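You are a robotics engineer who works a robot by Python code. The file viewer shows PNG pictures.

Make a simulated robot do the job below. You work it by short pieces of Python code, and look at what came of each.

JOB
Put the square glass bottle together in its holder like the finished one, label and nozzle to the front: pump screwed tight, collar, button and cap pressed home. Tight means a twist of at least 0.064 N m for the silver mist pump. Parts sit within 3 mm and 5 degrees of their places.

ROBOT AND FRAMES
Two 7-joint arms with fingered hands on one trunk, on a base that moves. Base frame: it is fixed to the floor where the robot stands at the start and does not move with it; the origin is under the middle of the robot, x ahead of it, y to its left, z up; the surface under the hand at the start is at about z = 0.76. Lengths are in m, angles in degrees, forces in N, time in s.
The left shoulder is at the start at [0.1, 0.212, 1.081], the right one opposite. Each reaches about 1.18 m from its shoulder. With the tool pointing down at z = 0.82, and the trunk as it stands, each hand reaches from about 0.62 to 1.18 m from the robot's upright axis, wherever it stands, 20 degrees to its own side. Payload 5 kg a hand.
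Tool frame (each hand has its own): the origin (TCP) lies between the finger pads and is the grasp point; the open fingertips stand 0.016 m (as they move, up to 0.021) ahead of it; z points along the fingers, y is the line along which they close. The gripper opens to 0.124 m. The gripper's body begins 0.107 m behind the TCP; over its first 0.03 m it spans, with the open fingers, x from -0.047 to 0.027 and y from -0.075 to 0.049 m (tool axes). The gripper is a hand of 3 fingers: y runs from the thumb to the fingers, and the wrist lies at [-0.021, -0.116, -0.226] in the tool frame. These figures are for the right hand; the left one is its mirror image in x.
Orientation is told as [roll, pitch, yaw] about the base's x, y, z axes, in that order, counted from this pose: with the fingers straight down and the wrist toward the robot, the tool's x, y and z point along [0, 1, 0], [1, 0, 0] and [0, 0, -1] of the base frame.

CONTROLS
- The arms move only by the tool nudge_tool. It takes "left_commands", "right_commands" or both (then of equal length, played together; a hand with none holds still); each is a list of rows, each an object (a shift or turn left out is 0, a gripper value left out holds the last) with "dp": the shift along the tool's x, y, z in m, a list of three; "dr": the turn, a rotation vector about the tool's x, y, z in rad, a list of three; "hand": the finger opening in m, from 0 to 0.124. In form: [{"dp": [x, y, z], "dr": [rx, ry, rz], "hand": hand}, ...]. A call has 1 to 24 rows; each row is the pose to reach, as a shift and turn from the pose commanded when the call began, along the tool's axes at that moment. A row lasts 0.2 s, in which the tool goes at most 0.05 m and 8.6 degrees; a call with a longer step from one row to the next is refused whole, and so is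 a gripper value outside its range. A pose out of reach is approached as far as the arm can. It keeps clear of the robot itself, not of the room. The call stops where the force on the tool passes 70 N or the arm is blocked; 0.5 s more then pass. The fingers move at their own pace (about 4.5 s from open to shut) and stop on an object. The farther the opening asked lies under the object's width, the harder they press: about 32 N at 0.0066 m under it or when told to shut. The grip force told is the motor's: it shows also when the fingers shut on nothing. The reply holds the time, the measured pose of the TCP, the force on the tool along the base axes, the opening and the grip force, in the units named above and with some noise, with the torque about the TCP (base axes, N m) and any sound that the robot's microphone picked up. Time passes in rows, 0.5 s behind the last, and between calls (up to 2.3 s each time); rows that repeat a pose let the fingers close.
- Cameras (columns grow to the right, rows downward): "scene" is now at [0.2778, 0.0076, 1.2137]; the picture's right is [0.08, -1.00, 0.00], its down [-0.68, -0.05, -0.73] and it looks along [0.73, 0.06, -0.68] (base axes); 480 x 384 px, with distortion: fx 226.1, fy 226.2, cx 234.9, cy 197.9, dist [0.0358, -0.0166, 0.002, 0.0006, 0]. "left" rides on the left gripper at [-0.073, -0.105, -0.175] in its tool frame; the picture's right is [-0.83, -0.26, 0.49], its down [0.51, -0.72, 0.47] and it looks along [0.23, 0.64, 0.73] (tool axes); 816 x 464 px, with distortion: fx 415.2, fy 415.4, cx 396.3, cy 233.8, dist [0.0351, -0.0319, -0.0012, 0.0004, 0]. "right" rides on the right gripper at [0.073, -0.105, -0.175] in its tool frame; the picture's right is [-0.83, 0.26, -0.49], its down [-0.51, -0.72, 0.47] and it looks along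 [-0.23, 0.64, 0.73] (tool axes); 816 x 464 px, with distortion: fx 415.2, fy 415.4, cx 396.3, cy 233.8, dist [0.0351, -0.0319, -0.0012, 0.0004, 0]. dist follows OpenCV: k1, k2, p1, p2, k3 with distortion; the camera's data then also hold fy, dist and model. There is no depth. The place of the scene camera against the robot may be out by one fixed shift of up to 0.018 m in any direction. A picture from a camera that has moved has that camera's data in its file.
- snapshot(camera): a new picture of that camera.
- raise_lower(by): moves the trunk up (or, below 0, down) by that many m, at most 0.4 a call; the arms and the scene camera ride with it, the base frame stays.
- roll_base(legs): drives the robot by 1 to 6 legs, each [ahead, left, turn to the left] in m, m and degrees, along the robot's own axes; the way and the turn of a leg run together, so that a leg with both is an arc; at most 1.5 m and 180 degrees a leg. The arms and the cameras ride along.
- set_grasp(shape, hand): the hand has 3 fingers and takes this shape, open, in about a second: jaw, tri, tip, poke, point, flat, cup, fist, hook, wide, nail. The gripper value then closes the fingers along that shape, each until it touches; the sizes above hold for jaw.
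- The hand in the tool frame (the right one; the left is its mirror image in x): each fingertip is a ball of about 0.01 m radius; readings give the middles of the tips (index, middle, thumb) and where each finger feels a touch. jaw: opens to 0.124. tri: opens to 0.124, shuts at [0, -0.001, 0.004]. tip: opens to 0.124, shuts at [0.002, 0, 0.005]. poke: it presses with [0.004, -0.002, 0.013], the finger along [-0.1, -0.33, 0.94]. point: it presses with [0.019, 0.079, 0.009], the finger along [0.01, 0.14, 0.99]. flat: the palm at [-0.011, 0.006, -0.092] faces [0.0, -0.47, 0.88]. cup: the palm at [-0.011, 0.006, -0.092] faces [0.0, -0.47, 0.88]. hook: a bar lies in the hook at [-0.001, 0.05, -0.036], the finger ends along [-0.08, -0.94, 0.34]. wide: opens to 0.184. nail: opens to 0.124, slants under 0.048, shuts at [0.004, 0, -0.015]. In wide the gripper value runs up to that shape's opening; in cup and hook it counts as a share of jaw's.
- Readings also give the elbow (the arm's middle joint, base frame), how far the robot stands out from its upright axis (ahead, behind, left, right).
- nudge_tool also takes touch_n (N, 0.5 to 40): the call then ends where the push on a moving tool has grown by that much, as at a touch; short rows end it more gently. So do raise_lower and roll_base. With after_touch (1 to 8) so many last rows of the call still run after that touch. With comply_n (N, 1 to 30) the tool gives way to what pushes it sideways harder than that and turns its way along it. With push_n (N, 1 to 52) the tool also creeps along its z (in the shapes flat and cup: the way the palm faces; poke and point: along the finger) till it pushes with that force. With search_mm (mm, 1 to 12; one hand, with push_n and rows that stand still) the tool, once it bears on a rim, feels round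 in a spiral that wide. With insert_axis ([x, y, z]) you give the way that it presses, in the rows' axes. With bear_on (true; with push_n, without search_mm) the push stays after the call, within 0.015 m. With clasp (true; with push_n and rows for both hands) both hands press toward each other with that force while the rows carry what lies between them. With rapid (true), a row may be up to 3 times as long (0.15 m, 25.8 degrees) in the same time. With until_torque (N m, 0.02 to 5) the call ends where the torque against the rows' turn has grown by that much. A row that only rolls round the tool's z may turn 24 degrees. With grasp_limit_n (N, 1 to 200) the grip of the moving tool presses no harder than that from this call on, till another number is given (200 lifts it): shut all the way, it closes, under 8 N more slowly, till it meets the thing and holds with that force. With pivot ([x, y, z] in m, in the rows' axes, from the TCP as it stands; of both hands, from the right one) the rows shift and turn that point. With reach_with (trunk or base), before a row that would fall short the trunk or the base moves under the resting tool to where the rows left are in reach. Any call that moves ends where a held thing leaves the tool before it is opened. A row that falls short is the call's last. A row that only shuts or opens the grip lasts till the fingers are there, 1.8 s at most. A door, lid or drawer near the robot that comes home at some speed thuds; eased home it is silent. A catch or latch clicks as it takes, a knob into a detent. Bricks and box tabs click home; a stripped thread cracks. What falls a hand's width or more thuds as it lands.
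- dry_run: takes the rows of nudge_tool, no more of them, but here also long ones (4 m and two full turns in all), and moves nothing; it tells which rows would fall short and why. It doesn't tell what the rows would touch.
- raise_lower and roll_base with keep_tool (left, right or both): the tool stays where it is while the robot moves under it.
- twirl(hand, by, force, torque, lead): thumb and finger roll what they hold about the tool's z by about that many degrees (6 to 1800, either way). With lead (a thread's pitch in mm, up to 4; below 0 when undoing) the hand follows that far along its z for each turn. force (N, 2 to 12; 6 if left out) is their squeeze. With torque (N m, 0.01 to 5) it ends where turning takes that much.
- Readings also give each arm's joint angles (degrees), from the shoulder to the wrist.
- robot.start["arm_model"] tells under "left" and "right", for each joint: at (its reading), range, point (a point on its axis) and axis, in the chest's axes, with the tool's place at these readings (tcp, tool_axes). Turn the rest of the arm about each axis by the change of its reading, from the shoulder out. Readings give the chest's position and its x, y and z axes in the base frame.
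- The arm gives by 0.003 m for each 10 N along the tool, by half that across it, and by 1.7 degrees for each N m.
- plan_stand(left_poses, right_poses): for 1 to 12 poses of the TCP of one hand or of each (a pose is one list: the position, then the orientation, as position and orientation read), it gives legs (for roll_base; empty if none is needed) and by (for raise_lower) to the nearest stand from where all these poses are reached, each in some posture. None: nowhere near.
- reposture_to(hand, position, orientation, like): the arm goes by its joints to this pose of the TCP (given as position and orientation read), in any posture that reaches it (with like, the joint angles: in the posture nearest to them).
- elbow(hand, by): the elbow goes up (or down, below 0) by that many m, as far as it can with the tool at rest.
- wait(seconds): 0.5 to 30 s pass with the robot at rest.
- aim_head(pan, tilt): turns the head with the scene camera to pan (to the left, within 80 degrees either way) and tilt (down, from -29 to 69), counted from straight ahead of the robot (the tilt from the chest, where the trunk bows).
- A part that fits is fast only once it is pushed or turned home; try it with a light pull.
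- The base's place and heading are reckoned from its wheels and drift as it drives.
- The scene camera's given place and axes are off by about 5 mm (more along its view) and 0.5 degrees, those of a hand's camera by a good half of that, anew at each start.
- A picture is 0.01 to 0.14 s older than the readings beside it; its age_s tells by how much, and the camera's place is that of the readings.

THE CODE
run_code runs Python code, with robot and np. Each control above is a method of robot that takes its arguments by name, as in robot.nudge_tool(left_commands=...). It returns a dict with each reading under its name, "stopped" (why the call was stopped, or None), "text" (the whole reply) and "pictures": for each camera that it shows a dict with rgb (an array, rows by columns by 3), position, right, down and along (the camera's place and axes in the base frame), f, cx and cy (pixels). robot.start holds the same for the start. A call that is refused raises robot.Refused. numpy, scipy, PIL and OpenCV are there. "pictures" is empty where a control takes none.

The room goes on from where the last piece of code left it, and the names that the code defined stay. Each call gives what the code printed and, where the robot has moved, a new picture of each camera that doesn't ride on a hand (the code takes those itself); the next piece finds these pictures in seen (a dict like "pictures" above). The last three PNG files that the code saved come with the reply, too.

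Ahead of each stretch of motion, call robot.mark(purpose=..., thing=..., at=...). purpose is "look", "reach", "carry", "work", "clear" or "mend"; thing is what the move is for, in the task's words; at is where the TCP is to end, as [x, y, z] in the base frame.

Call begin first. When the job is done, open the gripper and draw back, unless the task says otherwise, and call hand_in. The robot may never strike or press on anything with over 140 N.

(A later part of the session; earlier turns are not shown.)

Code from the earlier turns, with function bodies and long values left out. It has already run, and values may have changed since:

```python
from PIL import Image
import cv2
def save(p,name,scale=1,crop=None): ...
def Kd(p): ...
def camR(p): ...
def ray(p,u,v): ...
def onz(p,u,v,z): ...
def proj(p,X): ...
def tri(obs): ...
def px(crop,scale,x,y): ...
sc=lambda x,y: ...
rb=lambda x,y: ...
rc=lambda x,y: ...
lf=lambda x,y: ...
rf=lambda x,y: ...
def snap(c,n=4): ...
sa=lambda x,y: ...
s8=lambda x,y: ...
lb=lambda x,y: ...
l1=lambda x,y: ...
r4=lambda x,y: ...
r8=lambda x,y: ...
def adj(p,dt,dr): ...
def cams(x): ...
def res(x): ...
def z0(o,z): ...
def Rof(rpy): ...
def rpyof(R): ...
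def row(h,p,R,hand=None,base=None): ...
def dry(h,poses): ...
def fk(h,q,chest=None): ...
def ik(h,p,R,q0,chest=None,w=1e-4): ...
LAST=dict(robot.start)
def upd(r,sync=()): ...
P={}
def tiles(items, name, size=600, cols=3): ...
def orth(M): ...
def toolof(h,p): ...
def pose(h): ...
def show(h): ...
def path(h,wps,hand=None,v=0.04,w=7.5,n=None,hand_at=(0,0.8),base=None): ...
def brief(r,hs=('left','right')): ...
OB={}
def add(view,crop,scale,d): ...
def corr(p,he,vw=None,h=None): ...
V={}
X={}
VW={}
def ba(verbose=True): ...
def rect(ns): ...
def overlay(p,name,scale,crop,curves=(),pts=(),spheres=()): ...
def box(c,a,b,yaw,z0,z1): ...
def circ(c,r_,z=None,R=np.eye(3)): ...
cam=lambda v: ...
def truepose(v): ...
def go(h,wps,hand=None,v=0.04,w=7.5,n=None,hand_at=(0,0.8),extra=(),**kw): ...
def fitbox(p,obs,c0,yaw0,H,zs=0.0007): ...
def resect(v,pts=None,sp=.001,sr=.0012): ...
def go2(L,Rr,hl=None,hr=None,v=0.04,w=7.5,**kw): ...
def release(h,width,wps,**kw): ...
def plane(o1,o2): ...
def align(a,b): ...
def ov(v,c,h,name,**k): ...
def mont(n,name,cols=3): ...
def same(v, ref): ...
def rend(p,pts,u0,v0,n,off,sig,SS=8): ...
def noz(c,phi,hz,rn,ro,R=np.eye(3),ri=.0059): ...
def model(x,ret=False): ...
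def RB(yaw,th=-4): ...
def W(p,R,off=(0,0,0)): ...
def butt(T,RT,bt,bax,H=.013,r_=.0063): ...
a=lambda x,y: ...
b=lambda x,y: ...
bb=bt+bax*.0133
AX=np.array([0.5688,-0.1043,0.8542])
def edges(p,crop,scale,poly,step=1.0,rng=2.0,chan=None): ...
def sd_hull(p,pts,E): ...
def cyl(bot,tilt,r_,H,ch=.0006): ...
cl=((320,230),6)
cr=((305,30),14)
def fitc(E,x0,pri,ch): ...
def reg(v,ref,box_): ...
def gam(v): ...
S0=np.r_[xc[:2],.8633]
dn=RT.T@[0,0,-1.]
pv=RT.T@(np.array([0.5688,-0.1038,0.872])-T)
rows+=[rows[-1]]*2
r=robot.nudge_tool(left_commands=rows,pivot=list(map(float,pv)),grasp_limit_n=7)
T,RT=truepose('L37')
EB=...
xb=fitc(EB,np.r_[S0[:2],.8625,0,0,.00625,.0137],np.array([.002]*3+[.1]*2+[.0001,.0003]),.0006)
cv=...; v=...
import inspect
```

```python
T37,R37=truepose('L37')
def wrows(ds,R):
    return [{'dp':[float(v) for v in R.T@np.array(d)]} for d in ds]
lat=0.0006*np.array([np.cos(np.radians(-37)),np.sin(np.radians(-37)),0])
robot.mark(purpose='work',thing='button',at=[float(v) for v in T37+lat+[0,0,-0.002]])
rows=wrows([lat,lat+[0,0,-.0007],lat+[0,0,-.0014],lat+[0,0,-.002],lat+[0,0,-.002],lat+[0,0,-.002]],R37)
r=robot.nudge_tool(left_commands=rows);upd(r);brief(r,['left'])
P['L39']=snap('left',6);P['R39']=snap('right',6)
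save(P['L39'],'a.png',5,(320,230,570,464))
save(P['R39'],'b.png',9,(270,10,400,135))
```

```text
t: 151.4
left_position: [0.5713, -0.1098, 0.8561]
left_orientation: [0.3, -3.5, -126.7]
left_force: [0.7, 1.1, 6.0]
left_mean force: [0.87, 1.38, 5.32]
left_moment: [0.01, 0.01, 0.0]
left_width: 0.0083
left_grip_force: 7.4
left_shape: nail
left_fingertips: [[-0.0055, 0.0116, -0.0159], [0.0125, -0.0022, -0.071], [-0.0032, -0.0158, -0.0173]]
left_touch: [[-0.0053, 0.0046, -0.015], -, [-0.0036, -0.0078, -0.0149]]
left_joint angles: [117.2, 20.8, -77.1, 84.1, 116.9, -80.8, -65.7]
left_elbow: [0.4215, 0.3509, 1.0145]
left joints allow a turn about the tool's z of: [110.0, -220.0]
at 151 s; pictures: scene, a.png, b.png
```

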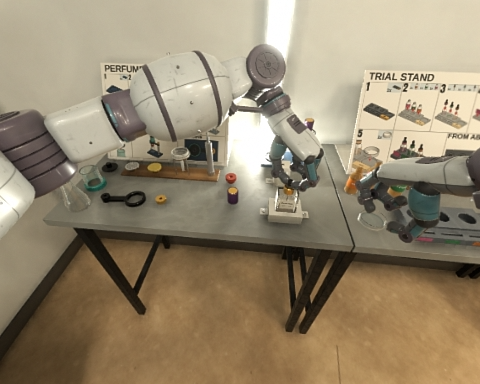

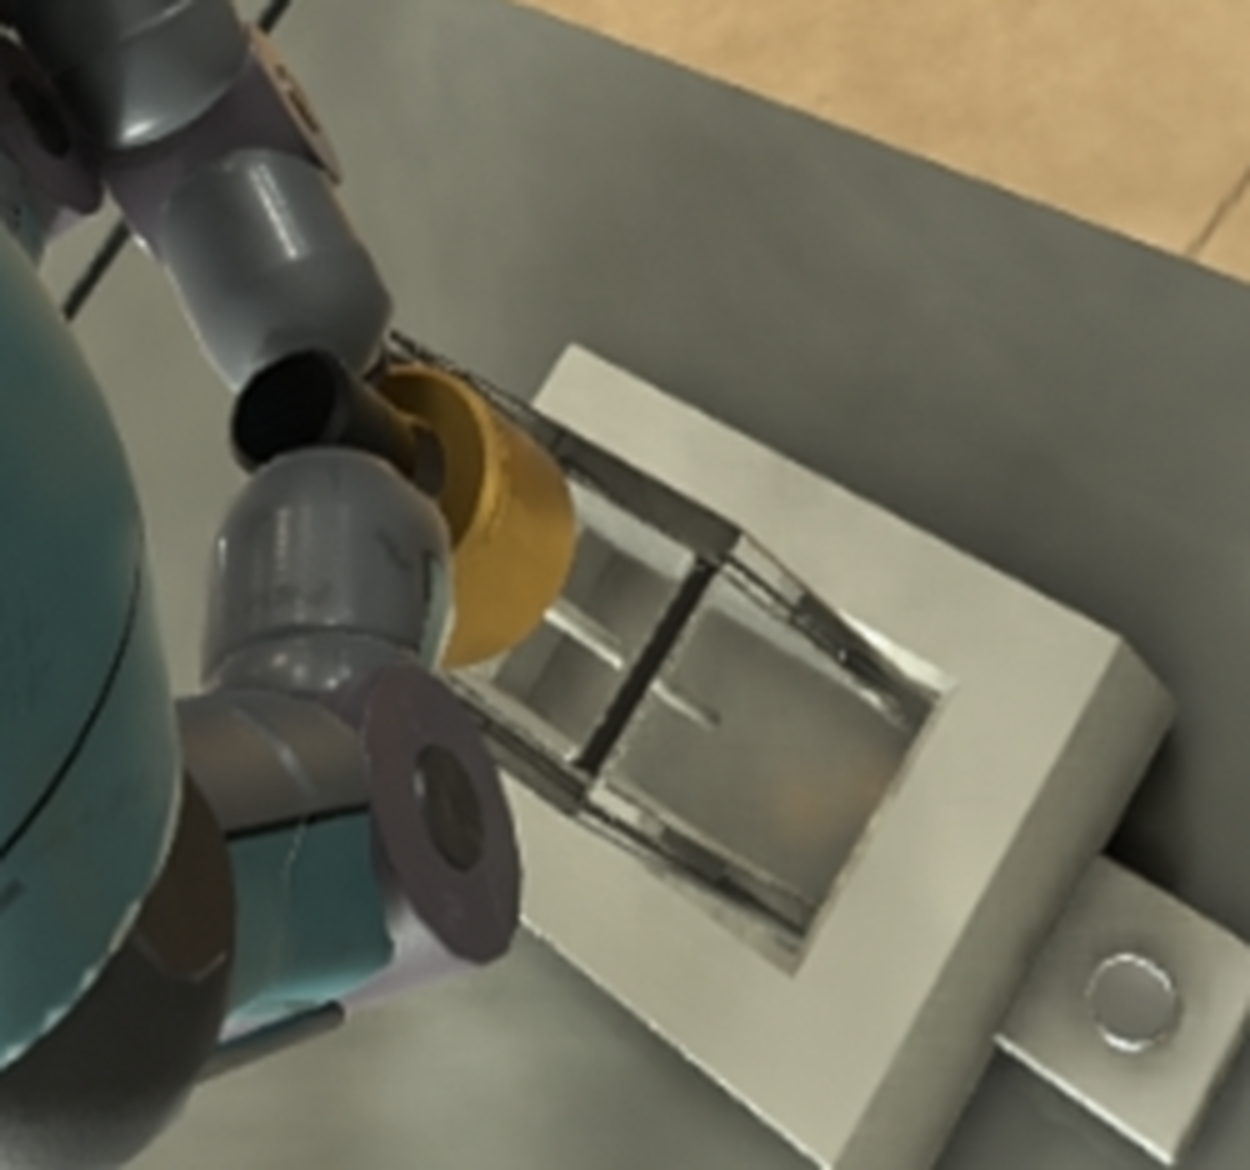

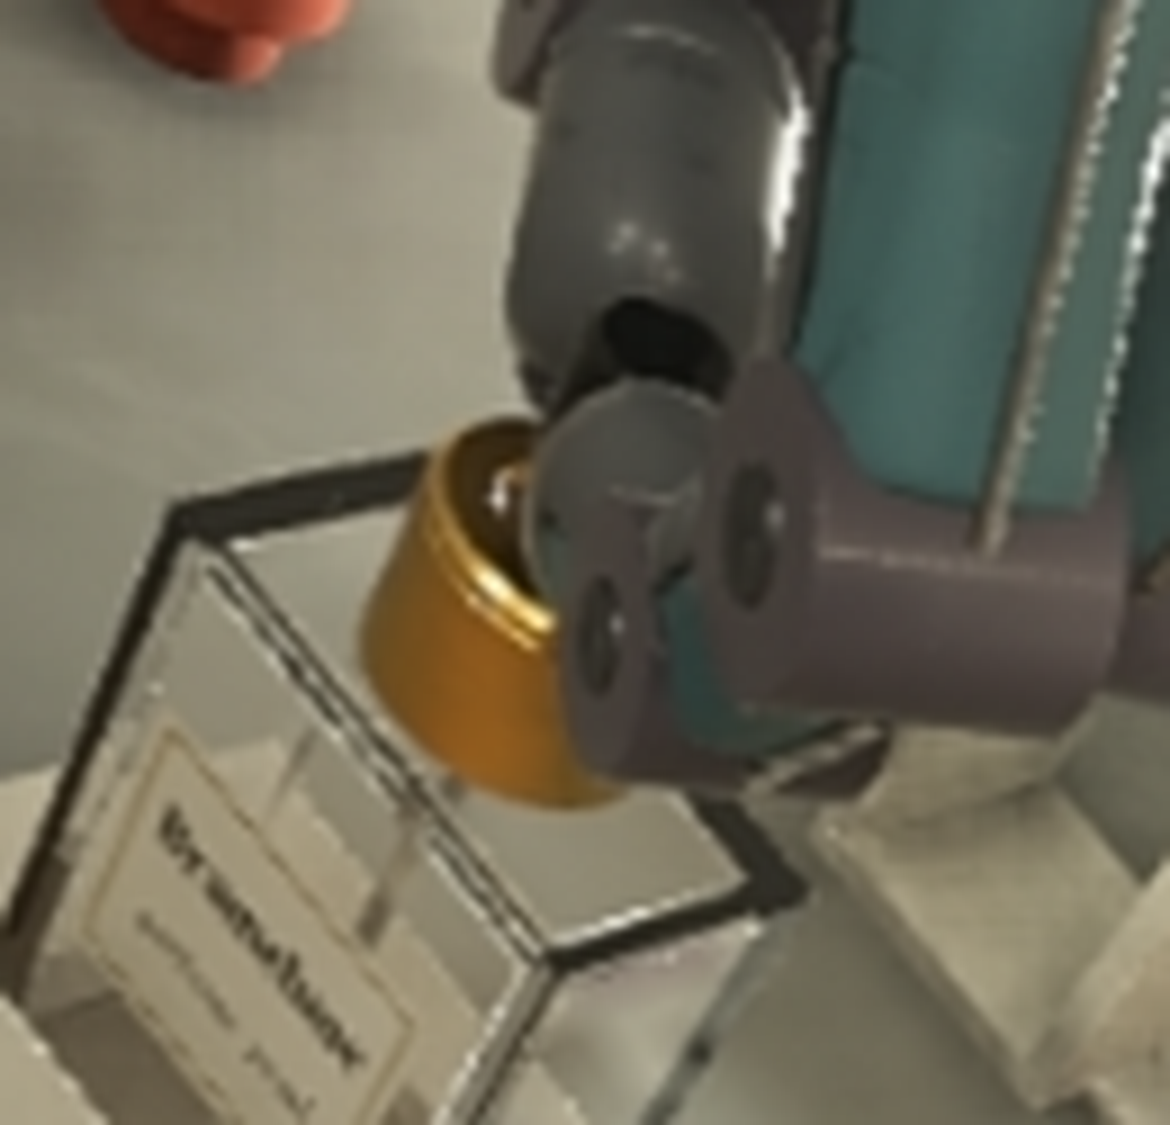

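```python
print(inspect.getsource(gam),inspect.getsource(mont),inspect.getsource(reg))
print({n:OB[n]['L37'] for n in OB if 'L37' in OB[n]})
print({n:np.round(X[n],4) for n in X})
print(S0,AX)
def g2(p,g=.55): 
    q=dict(p);q['rgb']=255*(np.asarray(p['rgb'],float)/255)**g;return q
P['L39']=snap('left',16);P['R39']=snap('right',16)
save(g2(P['L39']),'a.png',14,(358,285,443,370))
save(g2(P['R39']),'b.png',16,(305,30,370,105))
```

```text
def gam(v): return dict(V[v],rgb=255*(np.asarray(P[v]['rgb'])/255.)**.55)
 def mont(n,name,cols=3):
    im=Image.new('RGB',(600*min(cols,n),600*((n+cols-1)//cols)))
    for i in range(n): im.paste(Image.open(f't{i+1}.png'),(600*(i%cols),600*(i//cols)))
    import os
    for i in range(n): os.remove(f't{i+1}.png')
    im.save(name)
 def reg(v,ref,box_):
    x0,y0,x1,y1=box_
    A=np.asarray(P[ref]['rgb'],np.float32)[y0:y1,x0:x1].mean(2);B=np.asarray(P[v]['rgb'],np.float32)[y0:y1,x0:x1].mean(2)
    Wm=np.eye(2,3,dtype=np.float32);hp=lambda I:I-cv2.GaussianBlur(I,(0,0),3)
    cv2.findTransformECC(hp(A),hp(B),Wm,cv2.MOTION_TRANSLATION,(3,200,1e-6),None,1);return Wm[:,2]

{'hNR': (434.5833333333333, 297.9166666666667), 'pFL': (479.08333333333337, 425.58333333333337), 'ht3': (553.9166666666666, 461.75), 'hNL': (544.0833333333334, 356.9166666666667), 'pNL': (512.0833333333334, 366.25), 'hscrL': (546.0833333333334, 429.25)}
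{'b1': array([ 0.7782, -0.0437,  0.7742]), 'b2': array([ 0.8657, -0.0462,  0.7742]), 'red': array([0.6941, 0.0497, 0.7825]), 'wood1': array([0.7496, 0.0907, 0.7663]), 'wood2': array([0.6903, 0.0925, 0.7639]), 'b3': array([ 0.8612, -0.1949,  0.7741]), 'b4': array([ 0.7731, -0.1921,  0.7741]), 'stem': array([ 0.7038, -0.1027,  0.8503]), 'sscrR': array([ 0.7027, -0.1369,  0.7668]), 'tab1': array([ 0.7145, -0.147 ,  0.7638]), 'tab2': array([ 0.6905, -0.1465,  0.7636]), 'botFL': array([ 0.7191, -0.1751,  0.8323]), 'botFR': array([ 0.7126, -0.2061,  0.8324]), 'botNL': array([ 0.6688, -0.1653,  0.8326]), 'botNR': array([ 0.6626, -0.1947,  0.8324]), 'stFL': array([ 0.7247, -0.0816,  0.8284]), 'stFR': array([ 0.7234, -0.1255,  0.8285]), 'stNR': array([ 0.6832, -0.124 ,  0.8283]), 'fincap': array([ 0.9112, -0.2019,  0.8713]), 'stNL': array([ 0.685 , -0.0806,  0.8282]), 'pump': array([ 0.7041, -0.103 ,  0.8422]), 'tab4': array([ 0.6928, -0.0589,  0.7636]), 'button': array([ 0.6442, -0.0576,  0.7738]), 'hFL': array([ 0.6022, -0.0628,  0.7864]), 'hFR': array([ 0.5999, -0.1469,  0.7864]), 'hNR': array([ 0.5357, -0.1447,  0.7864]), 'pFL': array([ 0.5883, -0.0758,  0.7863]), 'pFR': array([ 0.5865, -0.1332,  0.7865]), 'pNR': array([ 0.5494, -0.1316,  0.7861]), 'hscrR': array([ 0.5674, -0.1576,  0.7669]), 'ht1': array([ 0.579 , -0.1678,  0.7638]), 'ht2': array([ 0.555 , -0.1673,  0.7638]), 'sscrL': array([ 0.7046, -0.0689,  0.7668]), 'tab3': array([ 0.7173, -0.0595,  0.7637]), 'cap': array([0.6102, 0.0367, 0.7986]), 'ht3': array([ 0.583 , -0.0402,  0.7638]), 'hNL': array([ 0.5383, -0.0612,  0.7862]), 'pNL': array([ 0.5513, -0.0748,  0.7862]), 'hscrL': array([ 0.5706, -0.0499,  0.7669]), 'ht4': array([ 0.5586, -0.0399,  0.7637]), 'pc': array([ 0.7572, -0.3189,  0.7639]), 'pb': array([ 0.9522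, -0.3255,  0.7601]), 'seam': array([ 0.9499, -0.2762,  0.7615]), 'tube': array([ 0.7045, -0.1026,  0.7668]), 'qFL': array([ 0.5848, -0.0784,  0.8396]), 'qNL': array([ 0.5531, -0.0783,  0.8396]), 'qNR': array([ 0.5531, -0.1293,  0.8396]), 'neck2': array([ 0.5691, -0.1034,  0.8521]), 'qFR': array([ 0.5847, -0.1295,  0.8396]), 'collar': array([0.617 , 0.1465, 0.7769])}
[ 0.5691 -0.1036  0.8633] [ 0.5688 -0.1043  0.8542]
at 151 s; pictures: a.png, b.png
```

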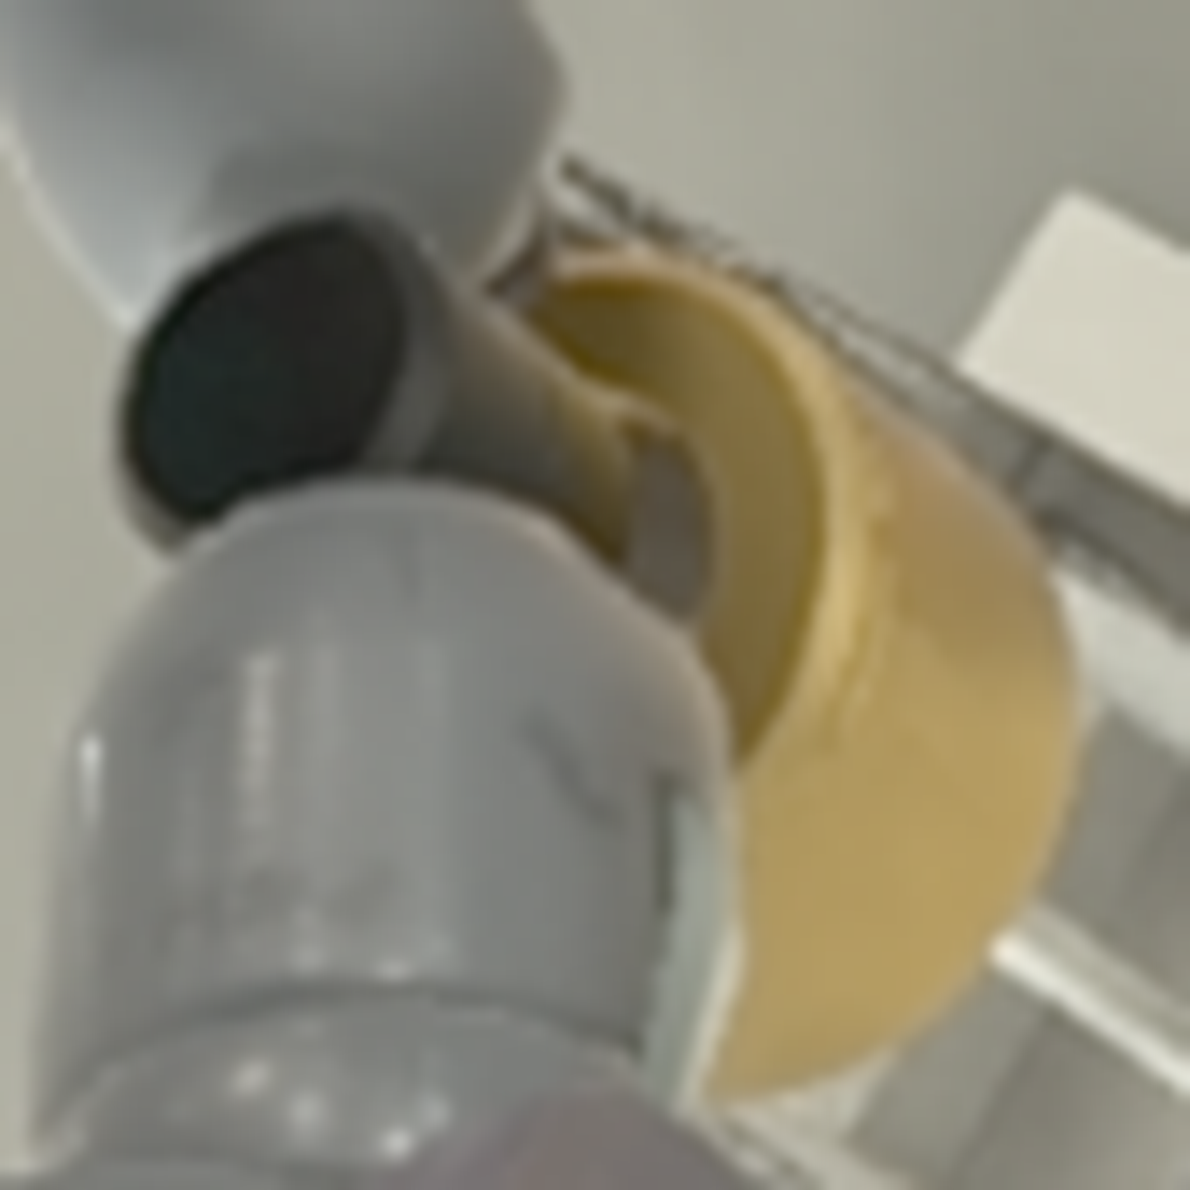

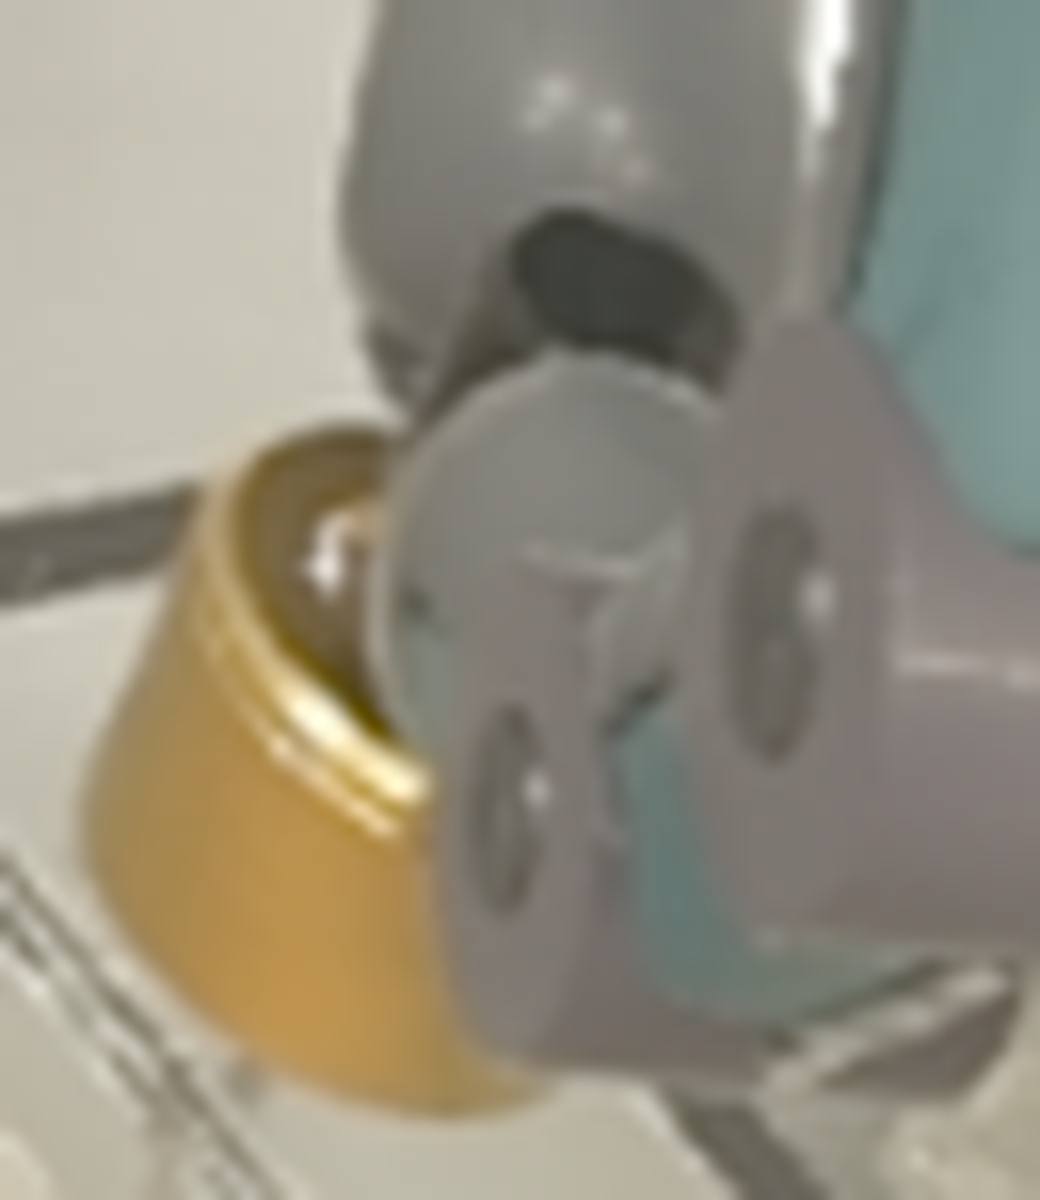

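```python
def track(v,ref,hw=10):
    for n in OB:
        if ref in OB[n] and n in X:
            x,y=OB[n][ref];b=(int(x-hw),int(y-hw),min(int(x+hw),816),min(int(y+hw),464))
            try:
                d=reg(v,ref,b);OB[n][v]=(x+float(d[0]),y+float(d[1]));print(n,np.round(d,2))
            except Exception as e: print(n,'fail')
track('L39','L37');resect('L39');same('R39','R22')
cl_=(358,285,443,370);cr_=(305,30,370,105)
Ec={'L39':np.r_[edges(P['L39'],cl_[:2],14,[(600,243),(680,250),(750,290)],chan=[.5,.3,-.8]),edges(P['L39'],cl_[:2],14,[(850,385),(950,450),(1030,530),(1075,640),(1075,760),(1035,880),(960,990),(860,1070),(740,1105)],chan=[.5,.3,-.8])],
    'R39':edges(P['R39'],cr_[:2],16,[(370,420),(290,425),(215,480),(150,620),(85,780),(95,880),(180,1000),(300,1085),(430,1118),(510,1105)],chan=[.5,.3,-.8])}
xc=fitc(Ec,np.array([.569,-.104,.8405,0,0,.01265,.0177]),np.array([.003,.003,.001,.01,.01,.0003,.0005]),.001)
Eb={'L39':np.r_[edges(g2(P['L39']),cl_[:2],14,[(150,535),(115,460),(125,370),(180,290),(260,230),(340,205),(400,225)]),edges(g2(P['L39']),cl_[:2],14,[(490,305),(570,370)],rng=1.2),edges(g2(P['L39']),cl_[:2],14,[(625,450),(632,500),(625,550)],chan=[.3,.3,-.6])],
    'R39':edges(g2(P['R39']),cr_[:2],16,[(425,400),(490,250),(540,210),(600,208),(670,235),(725,290),(738,340)])}
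xb=fitc(Eb,np.array([.569,-.104,.8624,0,0,.0063,.0135]),np.array([.003,.003,.003,.15,.15,.0001,.0002]),.0008)
for v,c,s,n in [('L39',cl_,14,'a.png'),('R39',cr_,16,'b.png')]:
    overlay(gam(v),n,s,c,curves=[cyl(xc[:3],xc[3:5],xc[5],xc[6],.001),cyl(xb[:3],xb[3:5],xb[5],xb[6],.0008),circ(xc[:3],.007,xc[2]+xc[6]),circ(xc[:3],.002,.8632)])
    im=np.array(Image.open(n))
    for q in np.r_[Ec[v],Eb[v]]: cv2.circle(im,tuple(int(u) for u in (q-c[:2]+.5)*s),3,(0,255,0),-1)
    Image.fromarray(im).save(n)
```

```text
hNR [-0.44 -0.45]
pFL [-0.47  0.03]
ht3 [-0.22  0.15]
hNL [-0.24 -0.27]
pNL [-0.26 -0.17]
hscrL [-0.29 -0.03]
L39 corr [ 0.2 -1.1  0.7  0.2 -0.2  0.5] cost 7.0 [ 0.5706 -0.1093  0.8566] [   0.48   -3.37 -126.75]
shift [ 0.1644 -0.0571]
[ 569.01 -104.38  841.12  -12.47   15.25   12.75   17.88] [ 0.08  0.16  0.1   9.16 14.75  0.09  0.31] 30.5
[ 568.21 -103.94  862.76   17.64  -40.87    6.29   13.45] [ 0.17  0.28  0.19 20.28 36.63  0.07  0.17] 27.3
at 151 s; pictures: a.png, b.png
```

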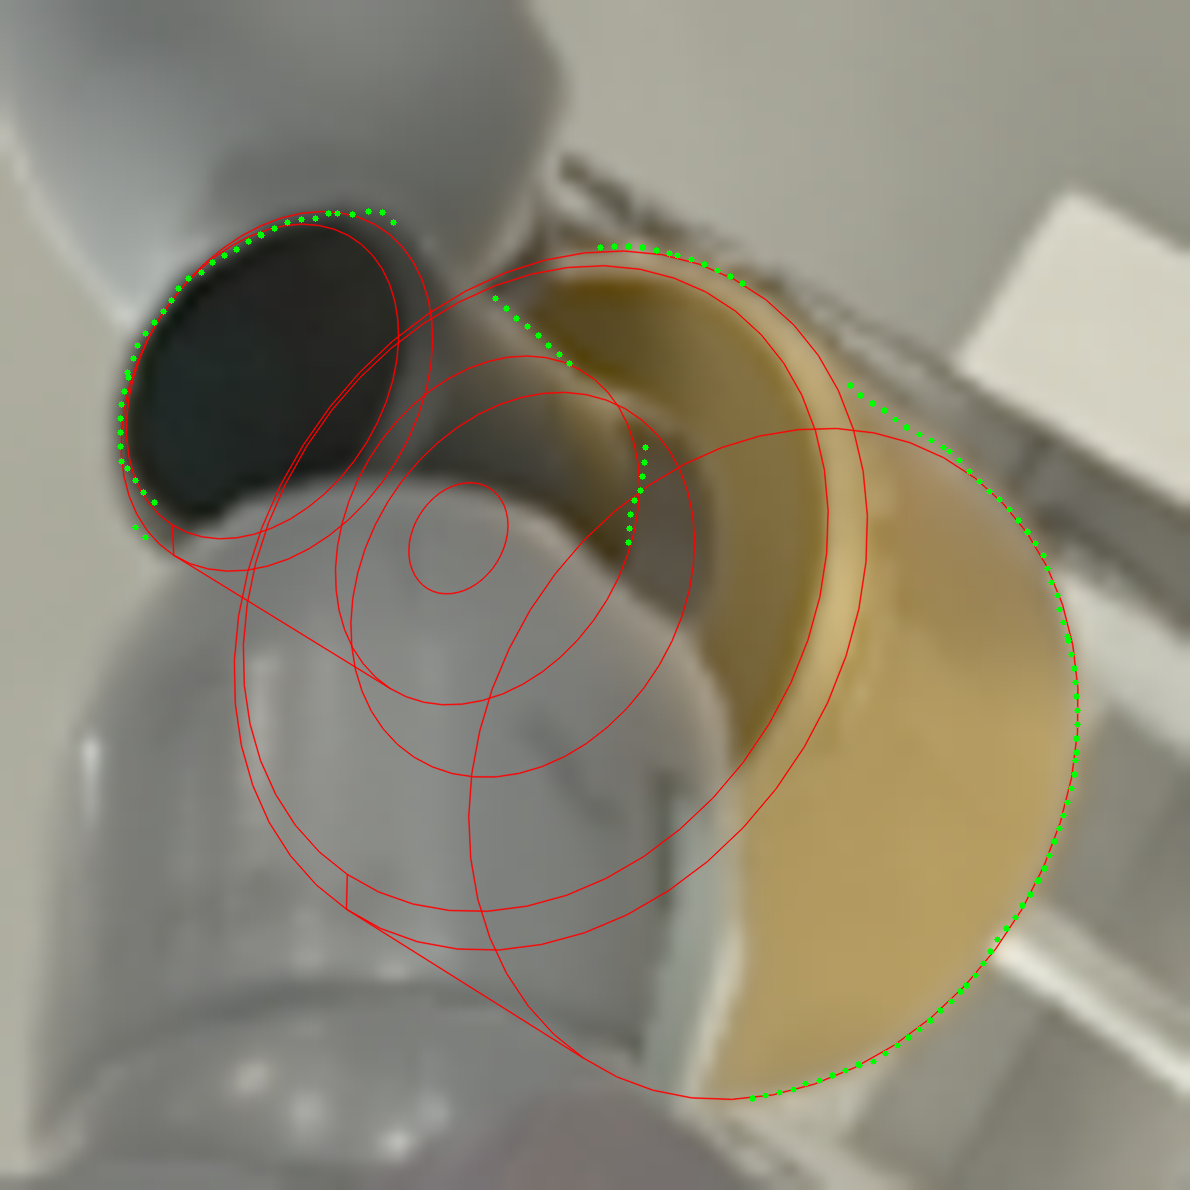

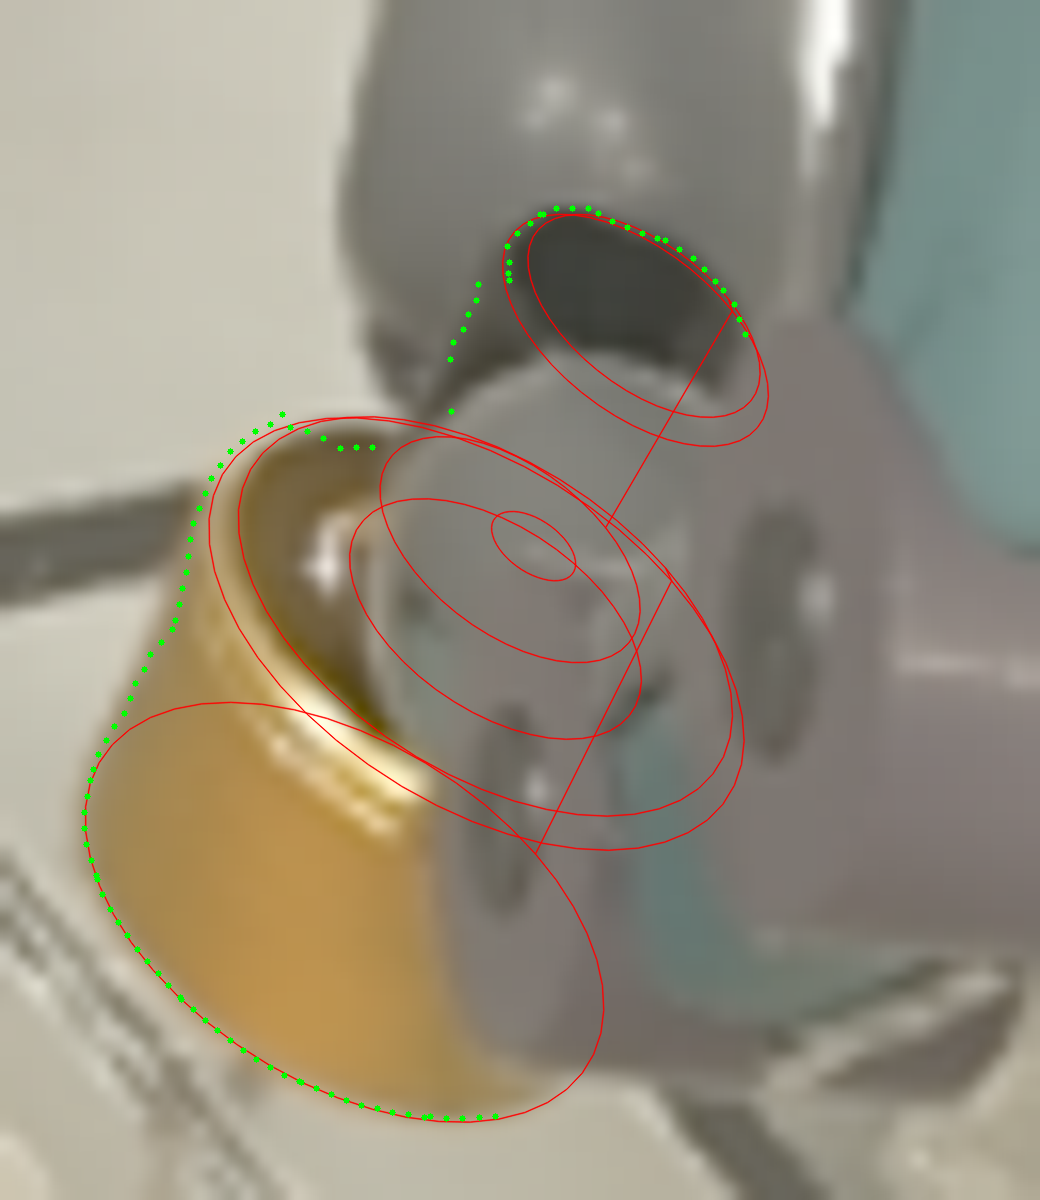

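```python
vs=['R32','R34','R35','R36','R37','R39']
for i,v in enumerate(vs):
    save(g2(P[v],.6),f't{i+1}.png',8,(300,28,375,103))
    try: print(v,'holder',np.round(reg(v,'R32',(230,150,370,215)),2),'collar',np.round(reg(v,'R32',(305,70,325,100)),2),'corner',np.round(reg(v,'R32',(282,58,305,80)),2),np.round(reg(v,'R32',(318,105,345,128)),2))
    except Exception as e: print(v,e)
mont(6,'a.png')
vs=['L32','L34','L35','L36','L37','L39']
for i,v in enumerate(vs):
    save(g2(P[v],.6),f't{i+1}.png',6,(355,280,455,380))
    print(v,*(np.round(truepose(v)[0],4),np.round(rpyof(truepose(v)[1]),1)) if v in VW else '')
mont(6,'b.png')
for d in np.eye(3)*.001: print(np.round(proj(V['R39'],S0+d)-proj(V['R39'],S0),2),np.round(proj(V['L39'],S0+d)-proj(V['L39'],S0),2))
```

```text
R32 holder [-0.  0.] collar [0. 0.] corner [0. 0.] [ 0. -0.]
R34 holder [0.03 0.32] collar [-0.07  0.41] corner [0.01 0.36] [0.01 0.32]
R35 holder [-0.01  0.15] collar [-0.07 -0.14] corner [-0.08 -0.39] [-0.21 -0.36]
R36 holder [0.11 0.07] collar [-0.05 -0.2 ] corner [-0.03 -0.4 ] [-0.13 -0.38]
R37 holder [0.04 0.16] collar [0.   0.04] corner [ 0.04 -0.2 ] [-0.17 -0.11]
R39 holder [0.25 0.26] collar [0.13 0.17] corner [0.32 0.13] [0.12 0.15]
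L32 [ 0.6439 -0.0618  0.8509] [   0.2   -4.1 -104.2]
L34 [ 0.5726 -0.1098  0.8613] [   0.1   -3.7 -114.5]
L35 [ 0.5722 -0.109   0.8577] [   0.2   -3.7 -114.6]
L36 [ 0.5717 -0.1087  0.8562] [   0.2   -3.7 -114.6]
L37 [ 0.5708 -0.109   0.8573] [   0.5   -3.6 -126.8]
L39 [ 0.5706 -0.1093  0.8566] [   0.5   -3.4 -126.7]
[[ 0.95 -0.23]] [[-1.1   1.81]]
[[-0.9  -1.06]] [[1.4  0.84]]
[[ 0.55 -1.09]] [[-1.08 -0.75]]
at 151 s; pictures: a.png, b.png
```

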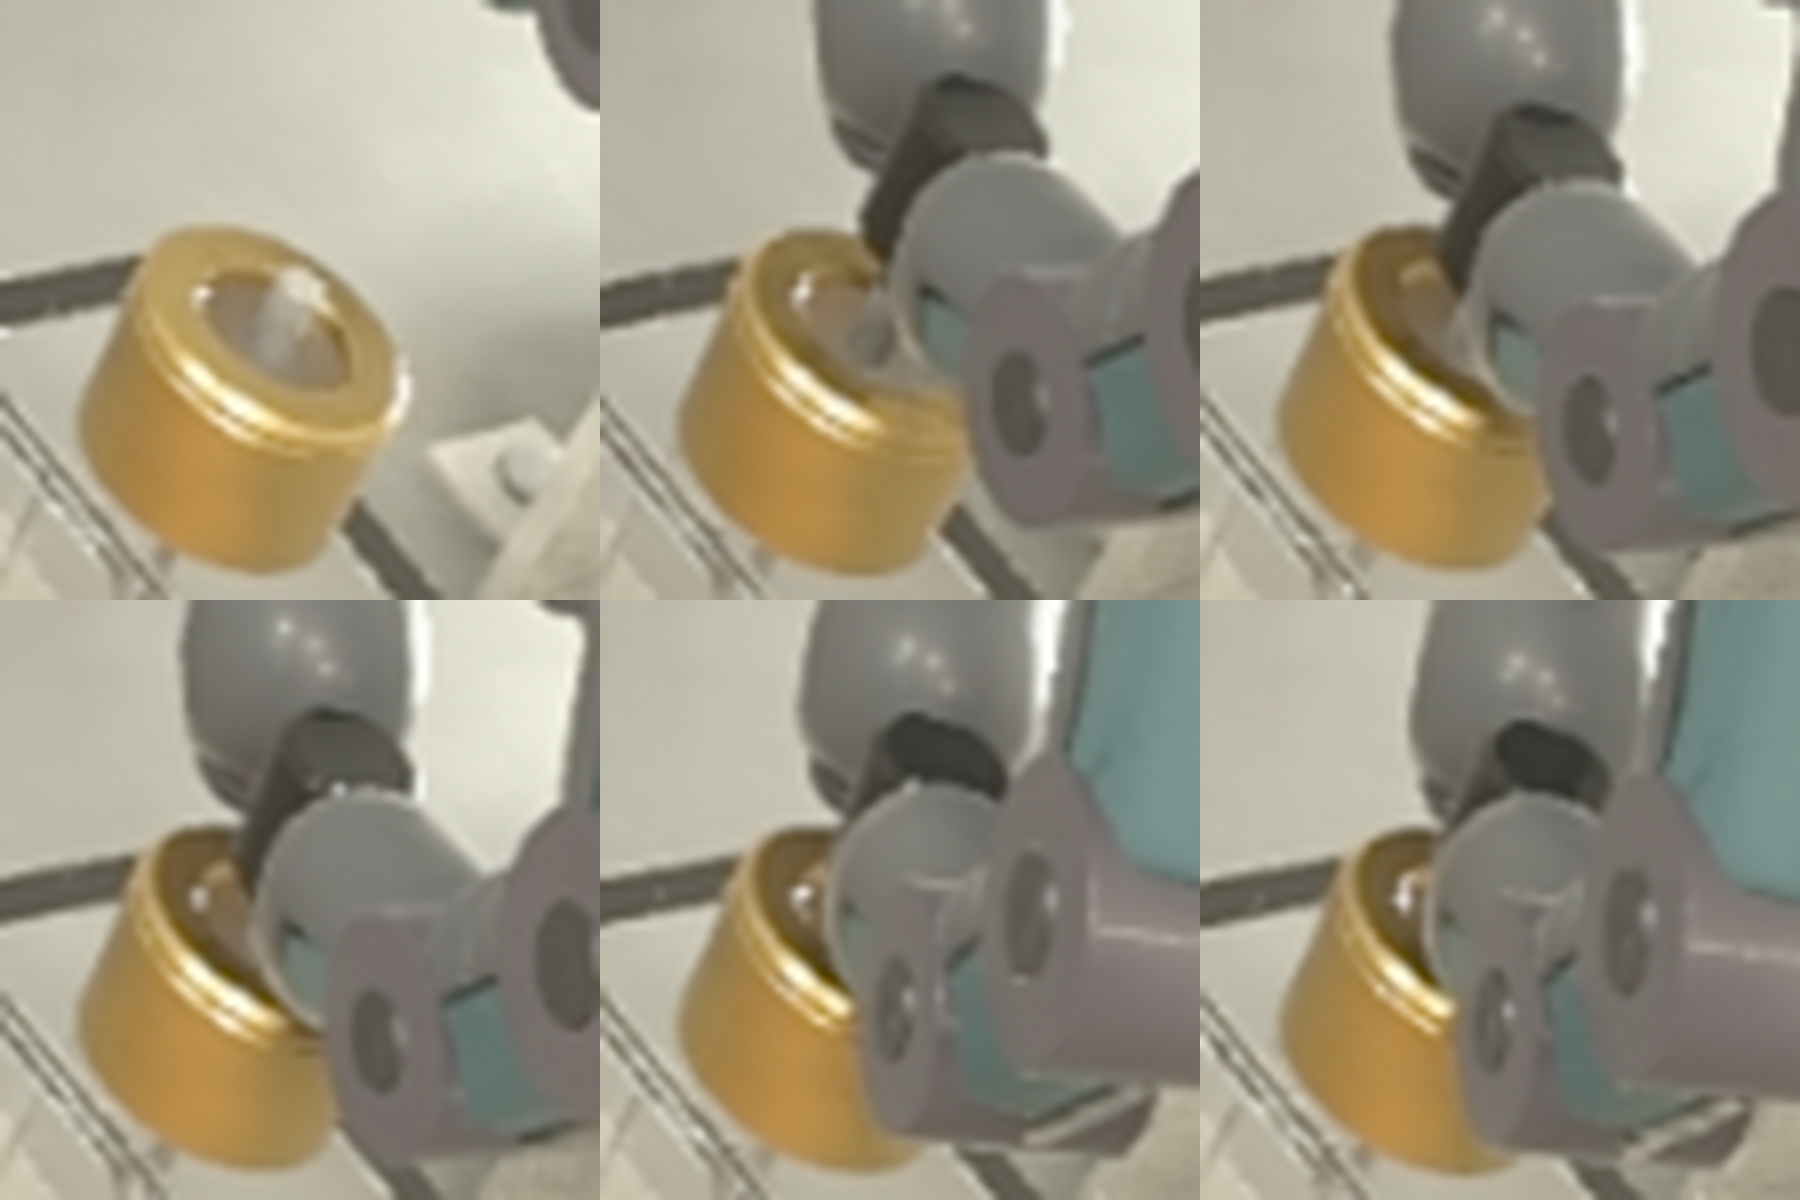

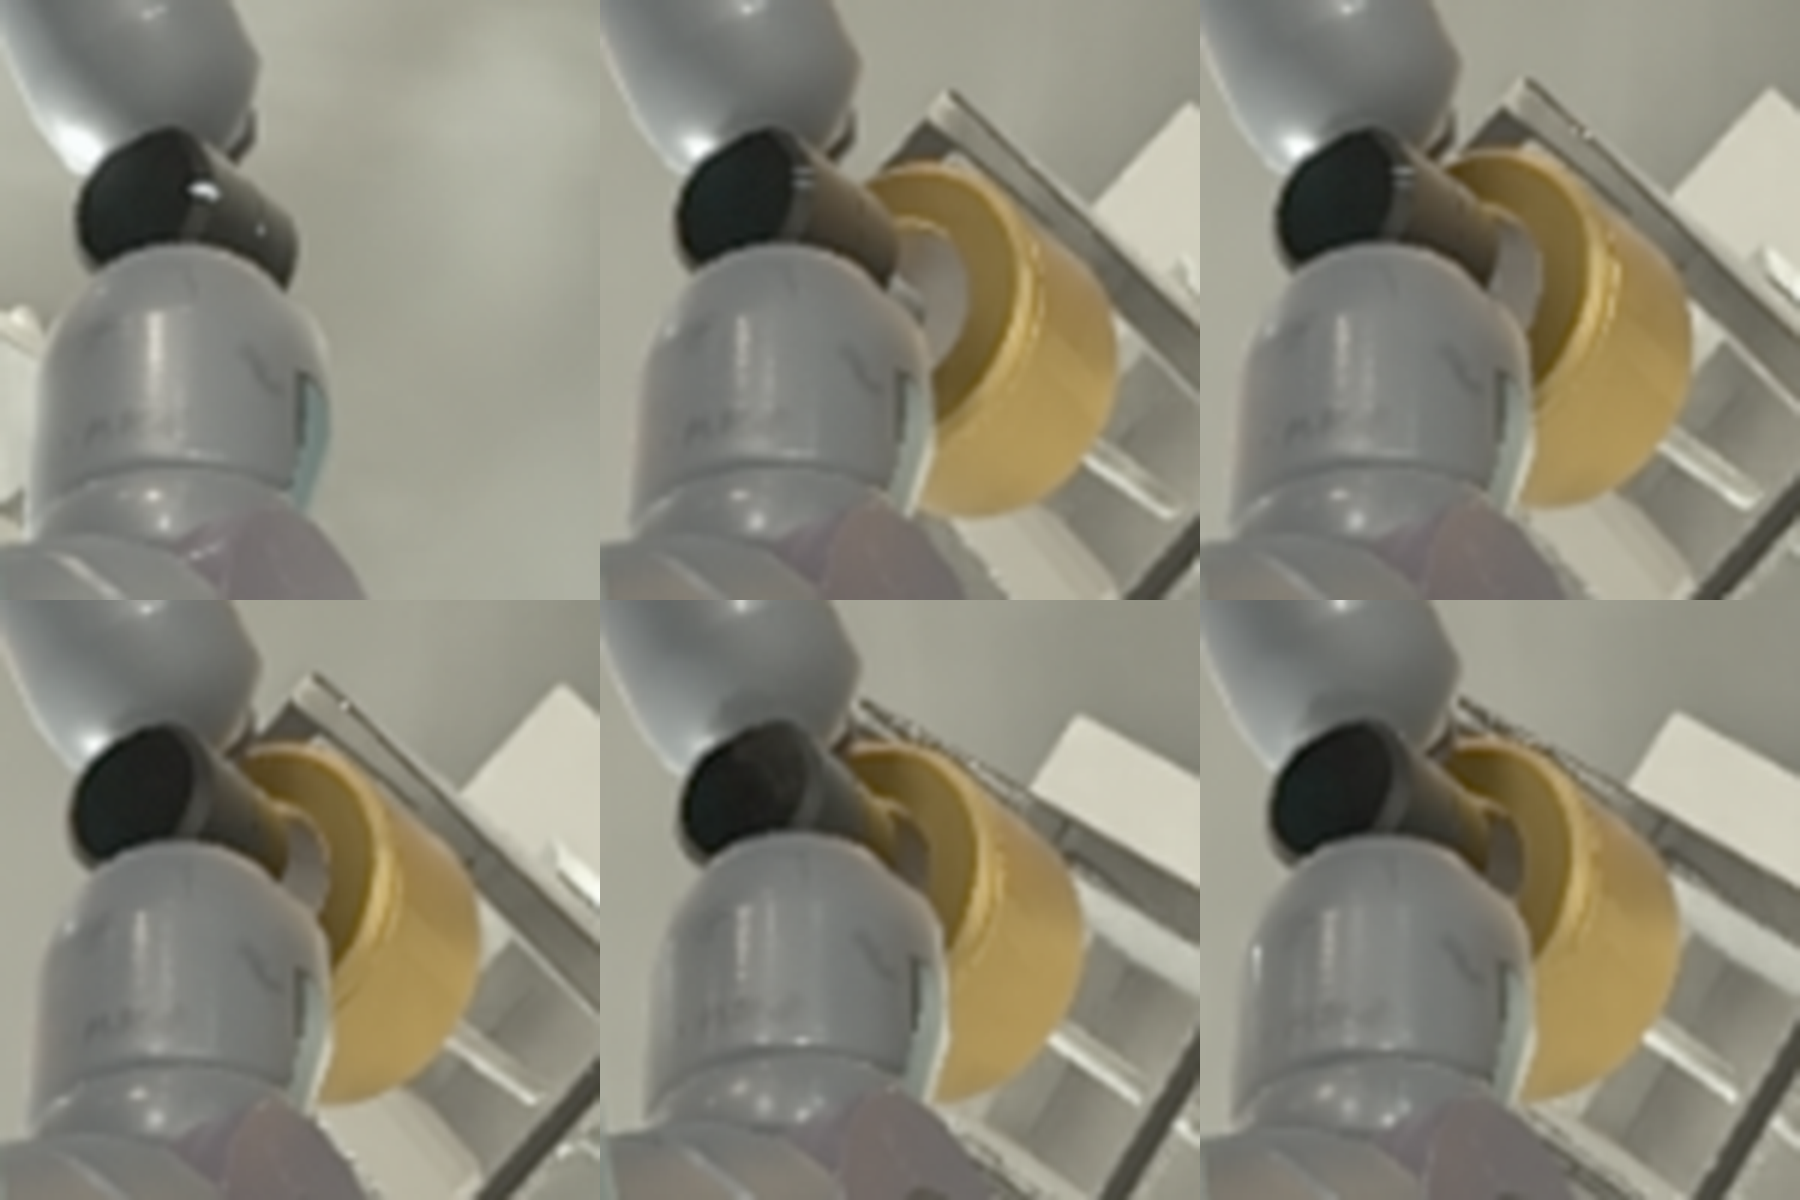

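```python
oL=(355,280);oR=(300,28)
pl={'34':[(690,258),(676,225),(685,185),(715,152),(750,130),(780,127),(805,140)],
    '35':[(1290,258),(1276,225),(1285,185),(1315,152),(1350,130),(1380,127),(1405,140)],
    '36':[(85,855),(70,820),(80,780),(110,748),(145,727),(175,722),(200,735)],
    '37':[(695,850),(680,815),(688,775),(718,742),(752,721),(782,718),(805,732)],
    '39':[(1283,850),(1268,815),(1276,775),(1306,742),(1342,721),(1372,718),(1397,732)]}
pr={'34':[(865,205),(895,140),(925,88),(955,72),(990,80),(1025,103),(1046,138)],
    '35':[(1445,235),(1475,170),(1500,120),(1530,102),(1565,110),(1600,133),(1621,168)],
    '36':[(238,850),(265,785),(290,730),(320,709),(355,717),(392,742),(412,778)],
    '37':[(855,795),(868,765),(885,730),(912,710),(950,718),(985,742),(1006,778)],
    '39':[(1462,800),(1477,770),(1495,738),(1523,720),(1560,727),(1595,752),(1610,783)]}
offs={'34':(600,0),'35':(1200,0),'36':(0,600),'37':(600,600),'39':(1200,600)}
tops={}
for k in pl:
    if 'R'+k not in V: same('R'+k,'R22')
    E={'L'+k:edges(P['L'+k],oL,6,[np.subtract(q,offs[k]) for q in pl[k]],rng=1.5),'R'+k:edges(P['R'+k],oR,8,[np.subtract(q,offs[k]) for q in pr[k]],rng=1.5)}
    x=fitc(E,np.array([.569,-.104,.8634,0,0,.00625,.0135]),np.array([.003,.003,.005,.05,.05,.00002,.00002]),.0008)
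    a=np.r_[x[3:5],1];a/=np.linalg.norm(a);tops[k]=x[:3]+a*x[6];print(k,'top',np.round(tops[k]*1e3,2))
```

```text
[ 570.07 -103.88  867.73  -48.46  -50.47    6.25   13.5 ] [ 0.29  0.21  0.08 29.1  27.08  0.02  0.02] 11.3
34 top [ 569.42 -104.56  881.2 ]
[ 569.82 -103.19  864.    -66.05  -49.75    6.25   13.5 ] [ 0.3   0.23  0.08 30.86 29.45  0.02  0.02] 12.1
35 top [ 568.94 -103.86  877.46]
[ 569.87 -103.1   863.34 -119.98  -34.97    6.25   13.5 ] [ 0.3   0.23  0.08 32.83 28.44  0.02  0.02] 8.2
36 top [ 568.26 -103.57  876.73]
[ 569.54 -103.84  863.05 -141.19   26.99    6.26   13.5 ] [ 0.46  0.32  0.09 49.53 37.69  0.02  0.02] 13.1
37 top [ 567.65 -103.48  876.41]
[ 569.13 -104.21  862.89  -82.82  -21.56    6.26   13.5 ] [ 0.37  0.29  0.08 38.9  35.78  0.02  0.02] 11.7
39 top [ 568.02 -104.5   876.35]
at 151 s; pictures: none, as the robot has not moved
```

```python
T39,R39_=truepose('L39')
robot.mark(purpose='work',thing='button',at=[float(v) for v in T39+[.0007,0,0.0005]])
rows=wrows([[.0002,0,.0007],[.0005,0,.0013],[.0008,0,.0014],[.0008,0,.0014],[.0008,0,.0014]],R39_)
r=robot.nudge_tool(left_commands=rows);upd(r);brief(r,['left'])
def look(k,ref,n=12):
    P['L'+k]=snap('left',n);P['R'+k]=snap('right',n)
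    track('L'+k,'L'+ref);resect('L'+k);same('R'+k,'R22')
    h=reg('R'+k,'R32',(230,150,370,215));print('bottle px',np.round(reg('R'+k,'R32',(282,58,305,80))-h,2),np.round(reg('R'+k,'R32',(318,105,345,128))-h,2))
look('40','39')
save(g2(P['L40']),'a.png',14,cl_);save(g2(P['R40']),'b.png',16,cr_)
```

```text
t: 152.5
left_position: [0.5726, -0.1099, 0.8557]
left_orientation: [0.4, -3.5, -126.8]
left_force: [-0.9, 2.3, 3.1]
left_mean force: [-0.52, 0.74, 3.19]
left_moment: [0.0, -0.01, -0.01]
left_width: 0.0079
left_grip_force: 7.0
left_shape: nail
left_fingertips: [[-0.0055, 0.0116, -0.0159], [0.0125, -0.0022, -0.071], [-0.0032, -0.0158, -0.0173]]
left_touch: [[-0.0051, 0.0043, -0.0151], -, [-0.0037, -0.0078, -0.0153]]
left_joint angles: [117.2, 20.7, -77.1, 83.9, 116.9, -81.0, -65.8]
left_elbow: [0.4266, 0.351, 1.0123]
left joints allow a turn about the tool's z of: [110.0, -220.0]
hNR [ 1.22 -0.53]
pFL [ 1.75 -0.68]
ht3 [ 1.53 -0.94]
hNL [ 1.45 -0.65]
pNL [ 1.72 -0.59]
hscrL fail
L40 corr [ 0.  -1.2  1.2  0.4 -0.3  0.2] cost 10.3 [ 0.5716 -0.1096  0.857 ] [   0.42   -3.47 -126.76]
shift [0.1229 0.0265]
bottle px [ 0.38 -0.19] [ 0.16 -0.2 ]
at 153 s; pictures: scene, a.png, b.png
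```

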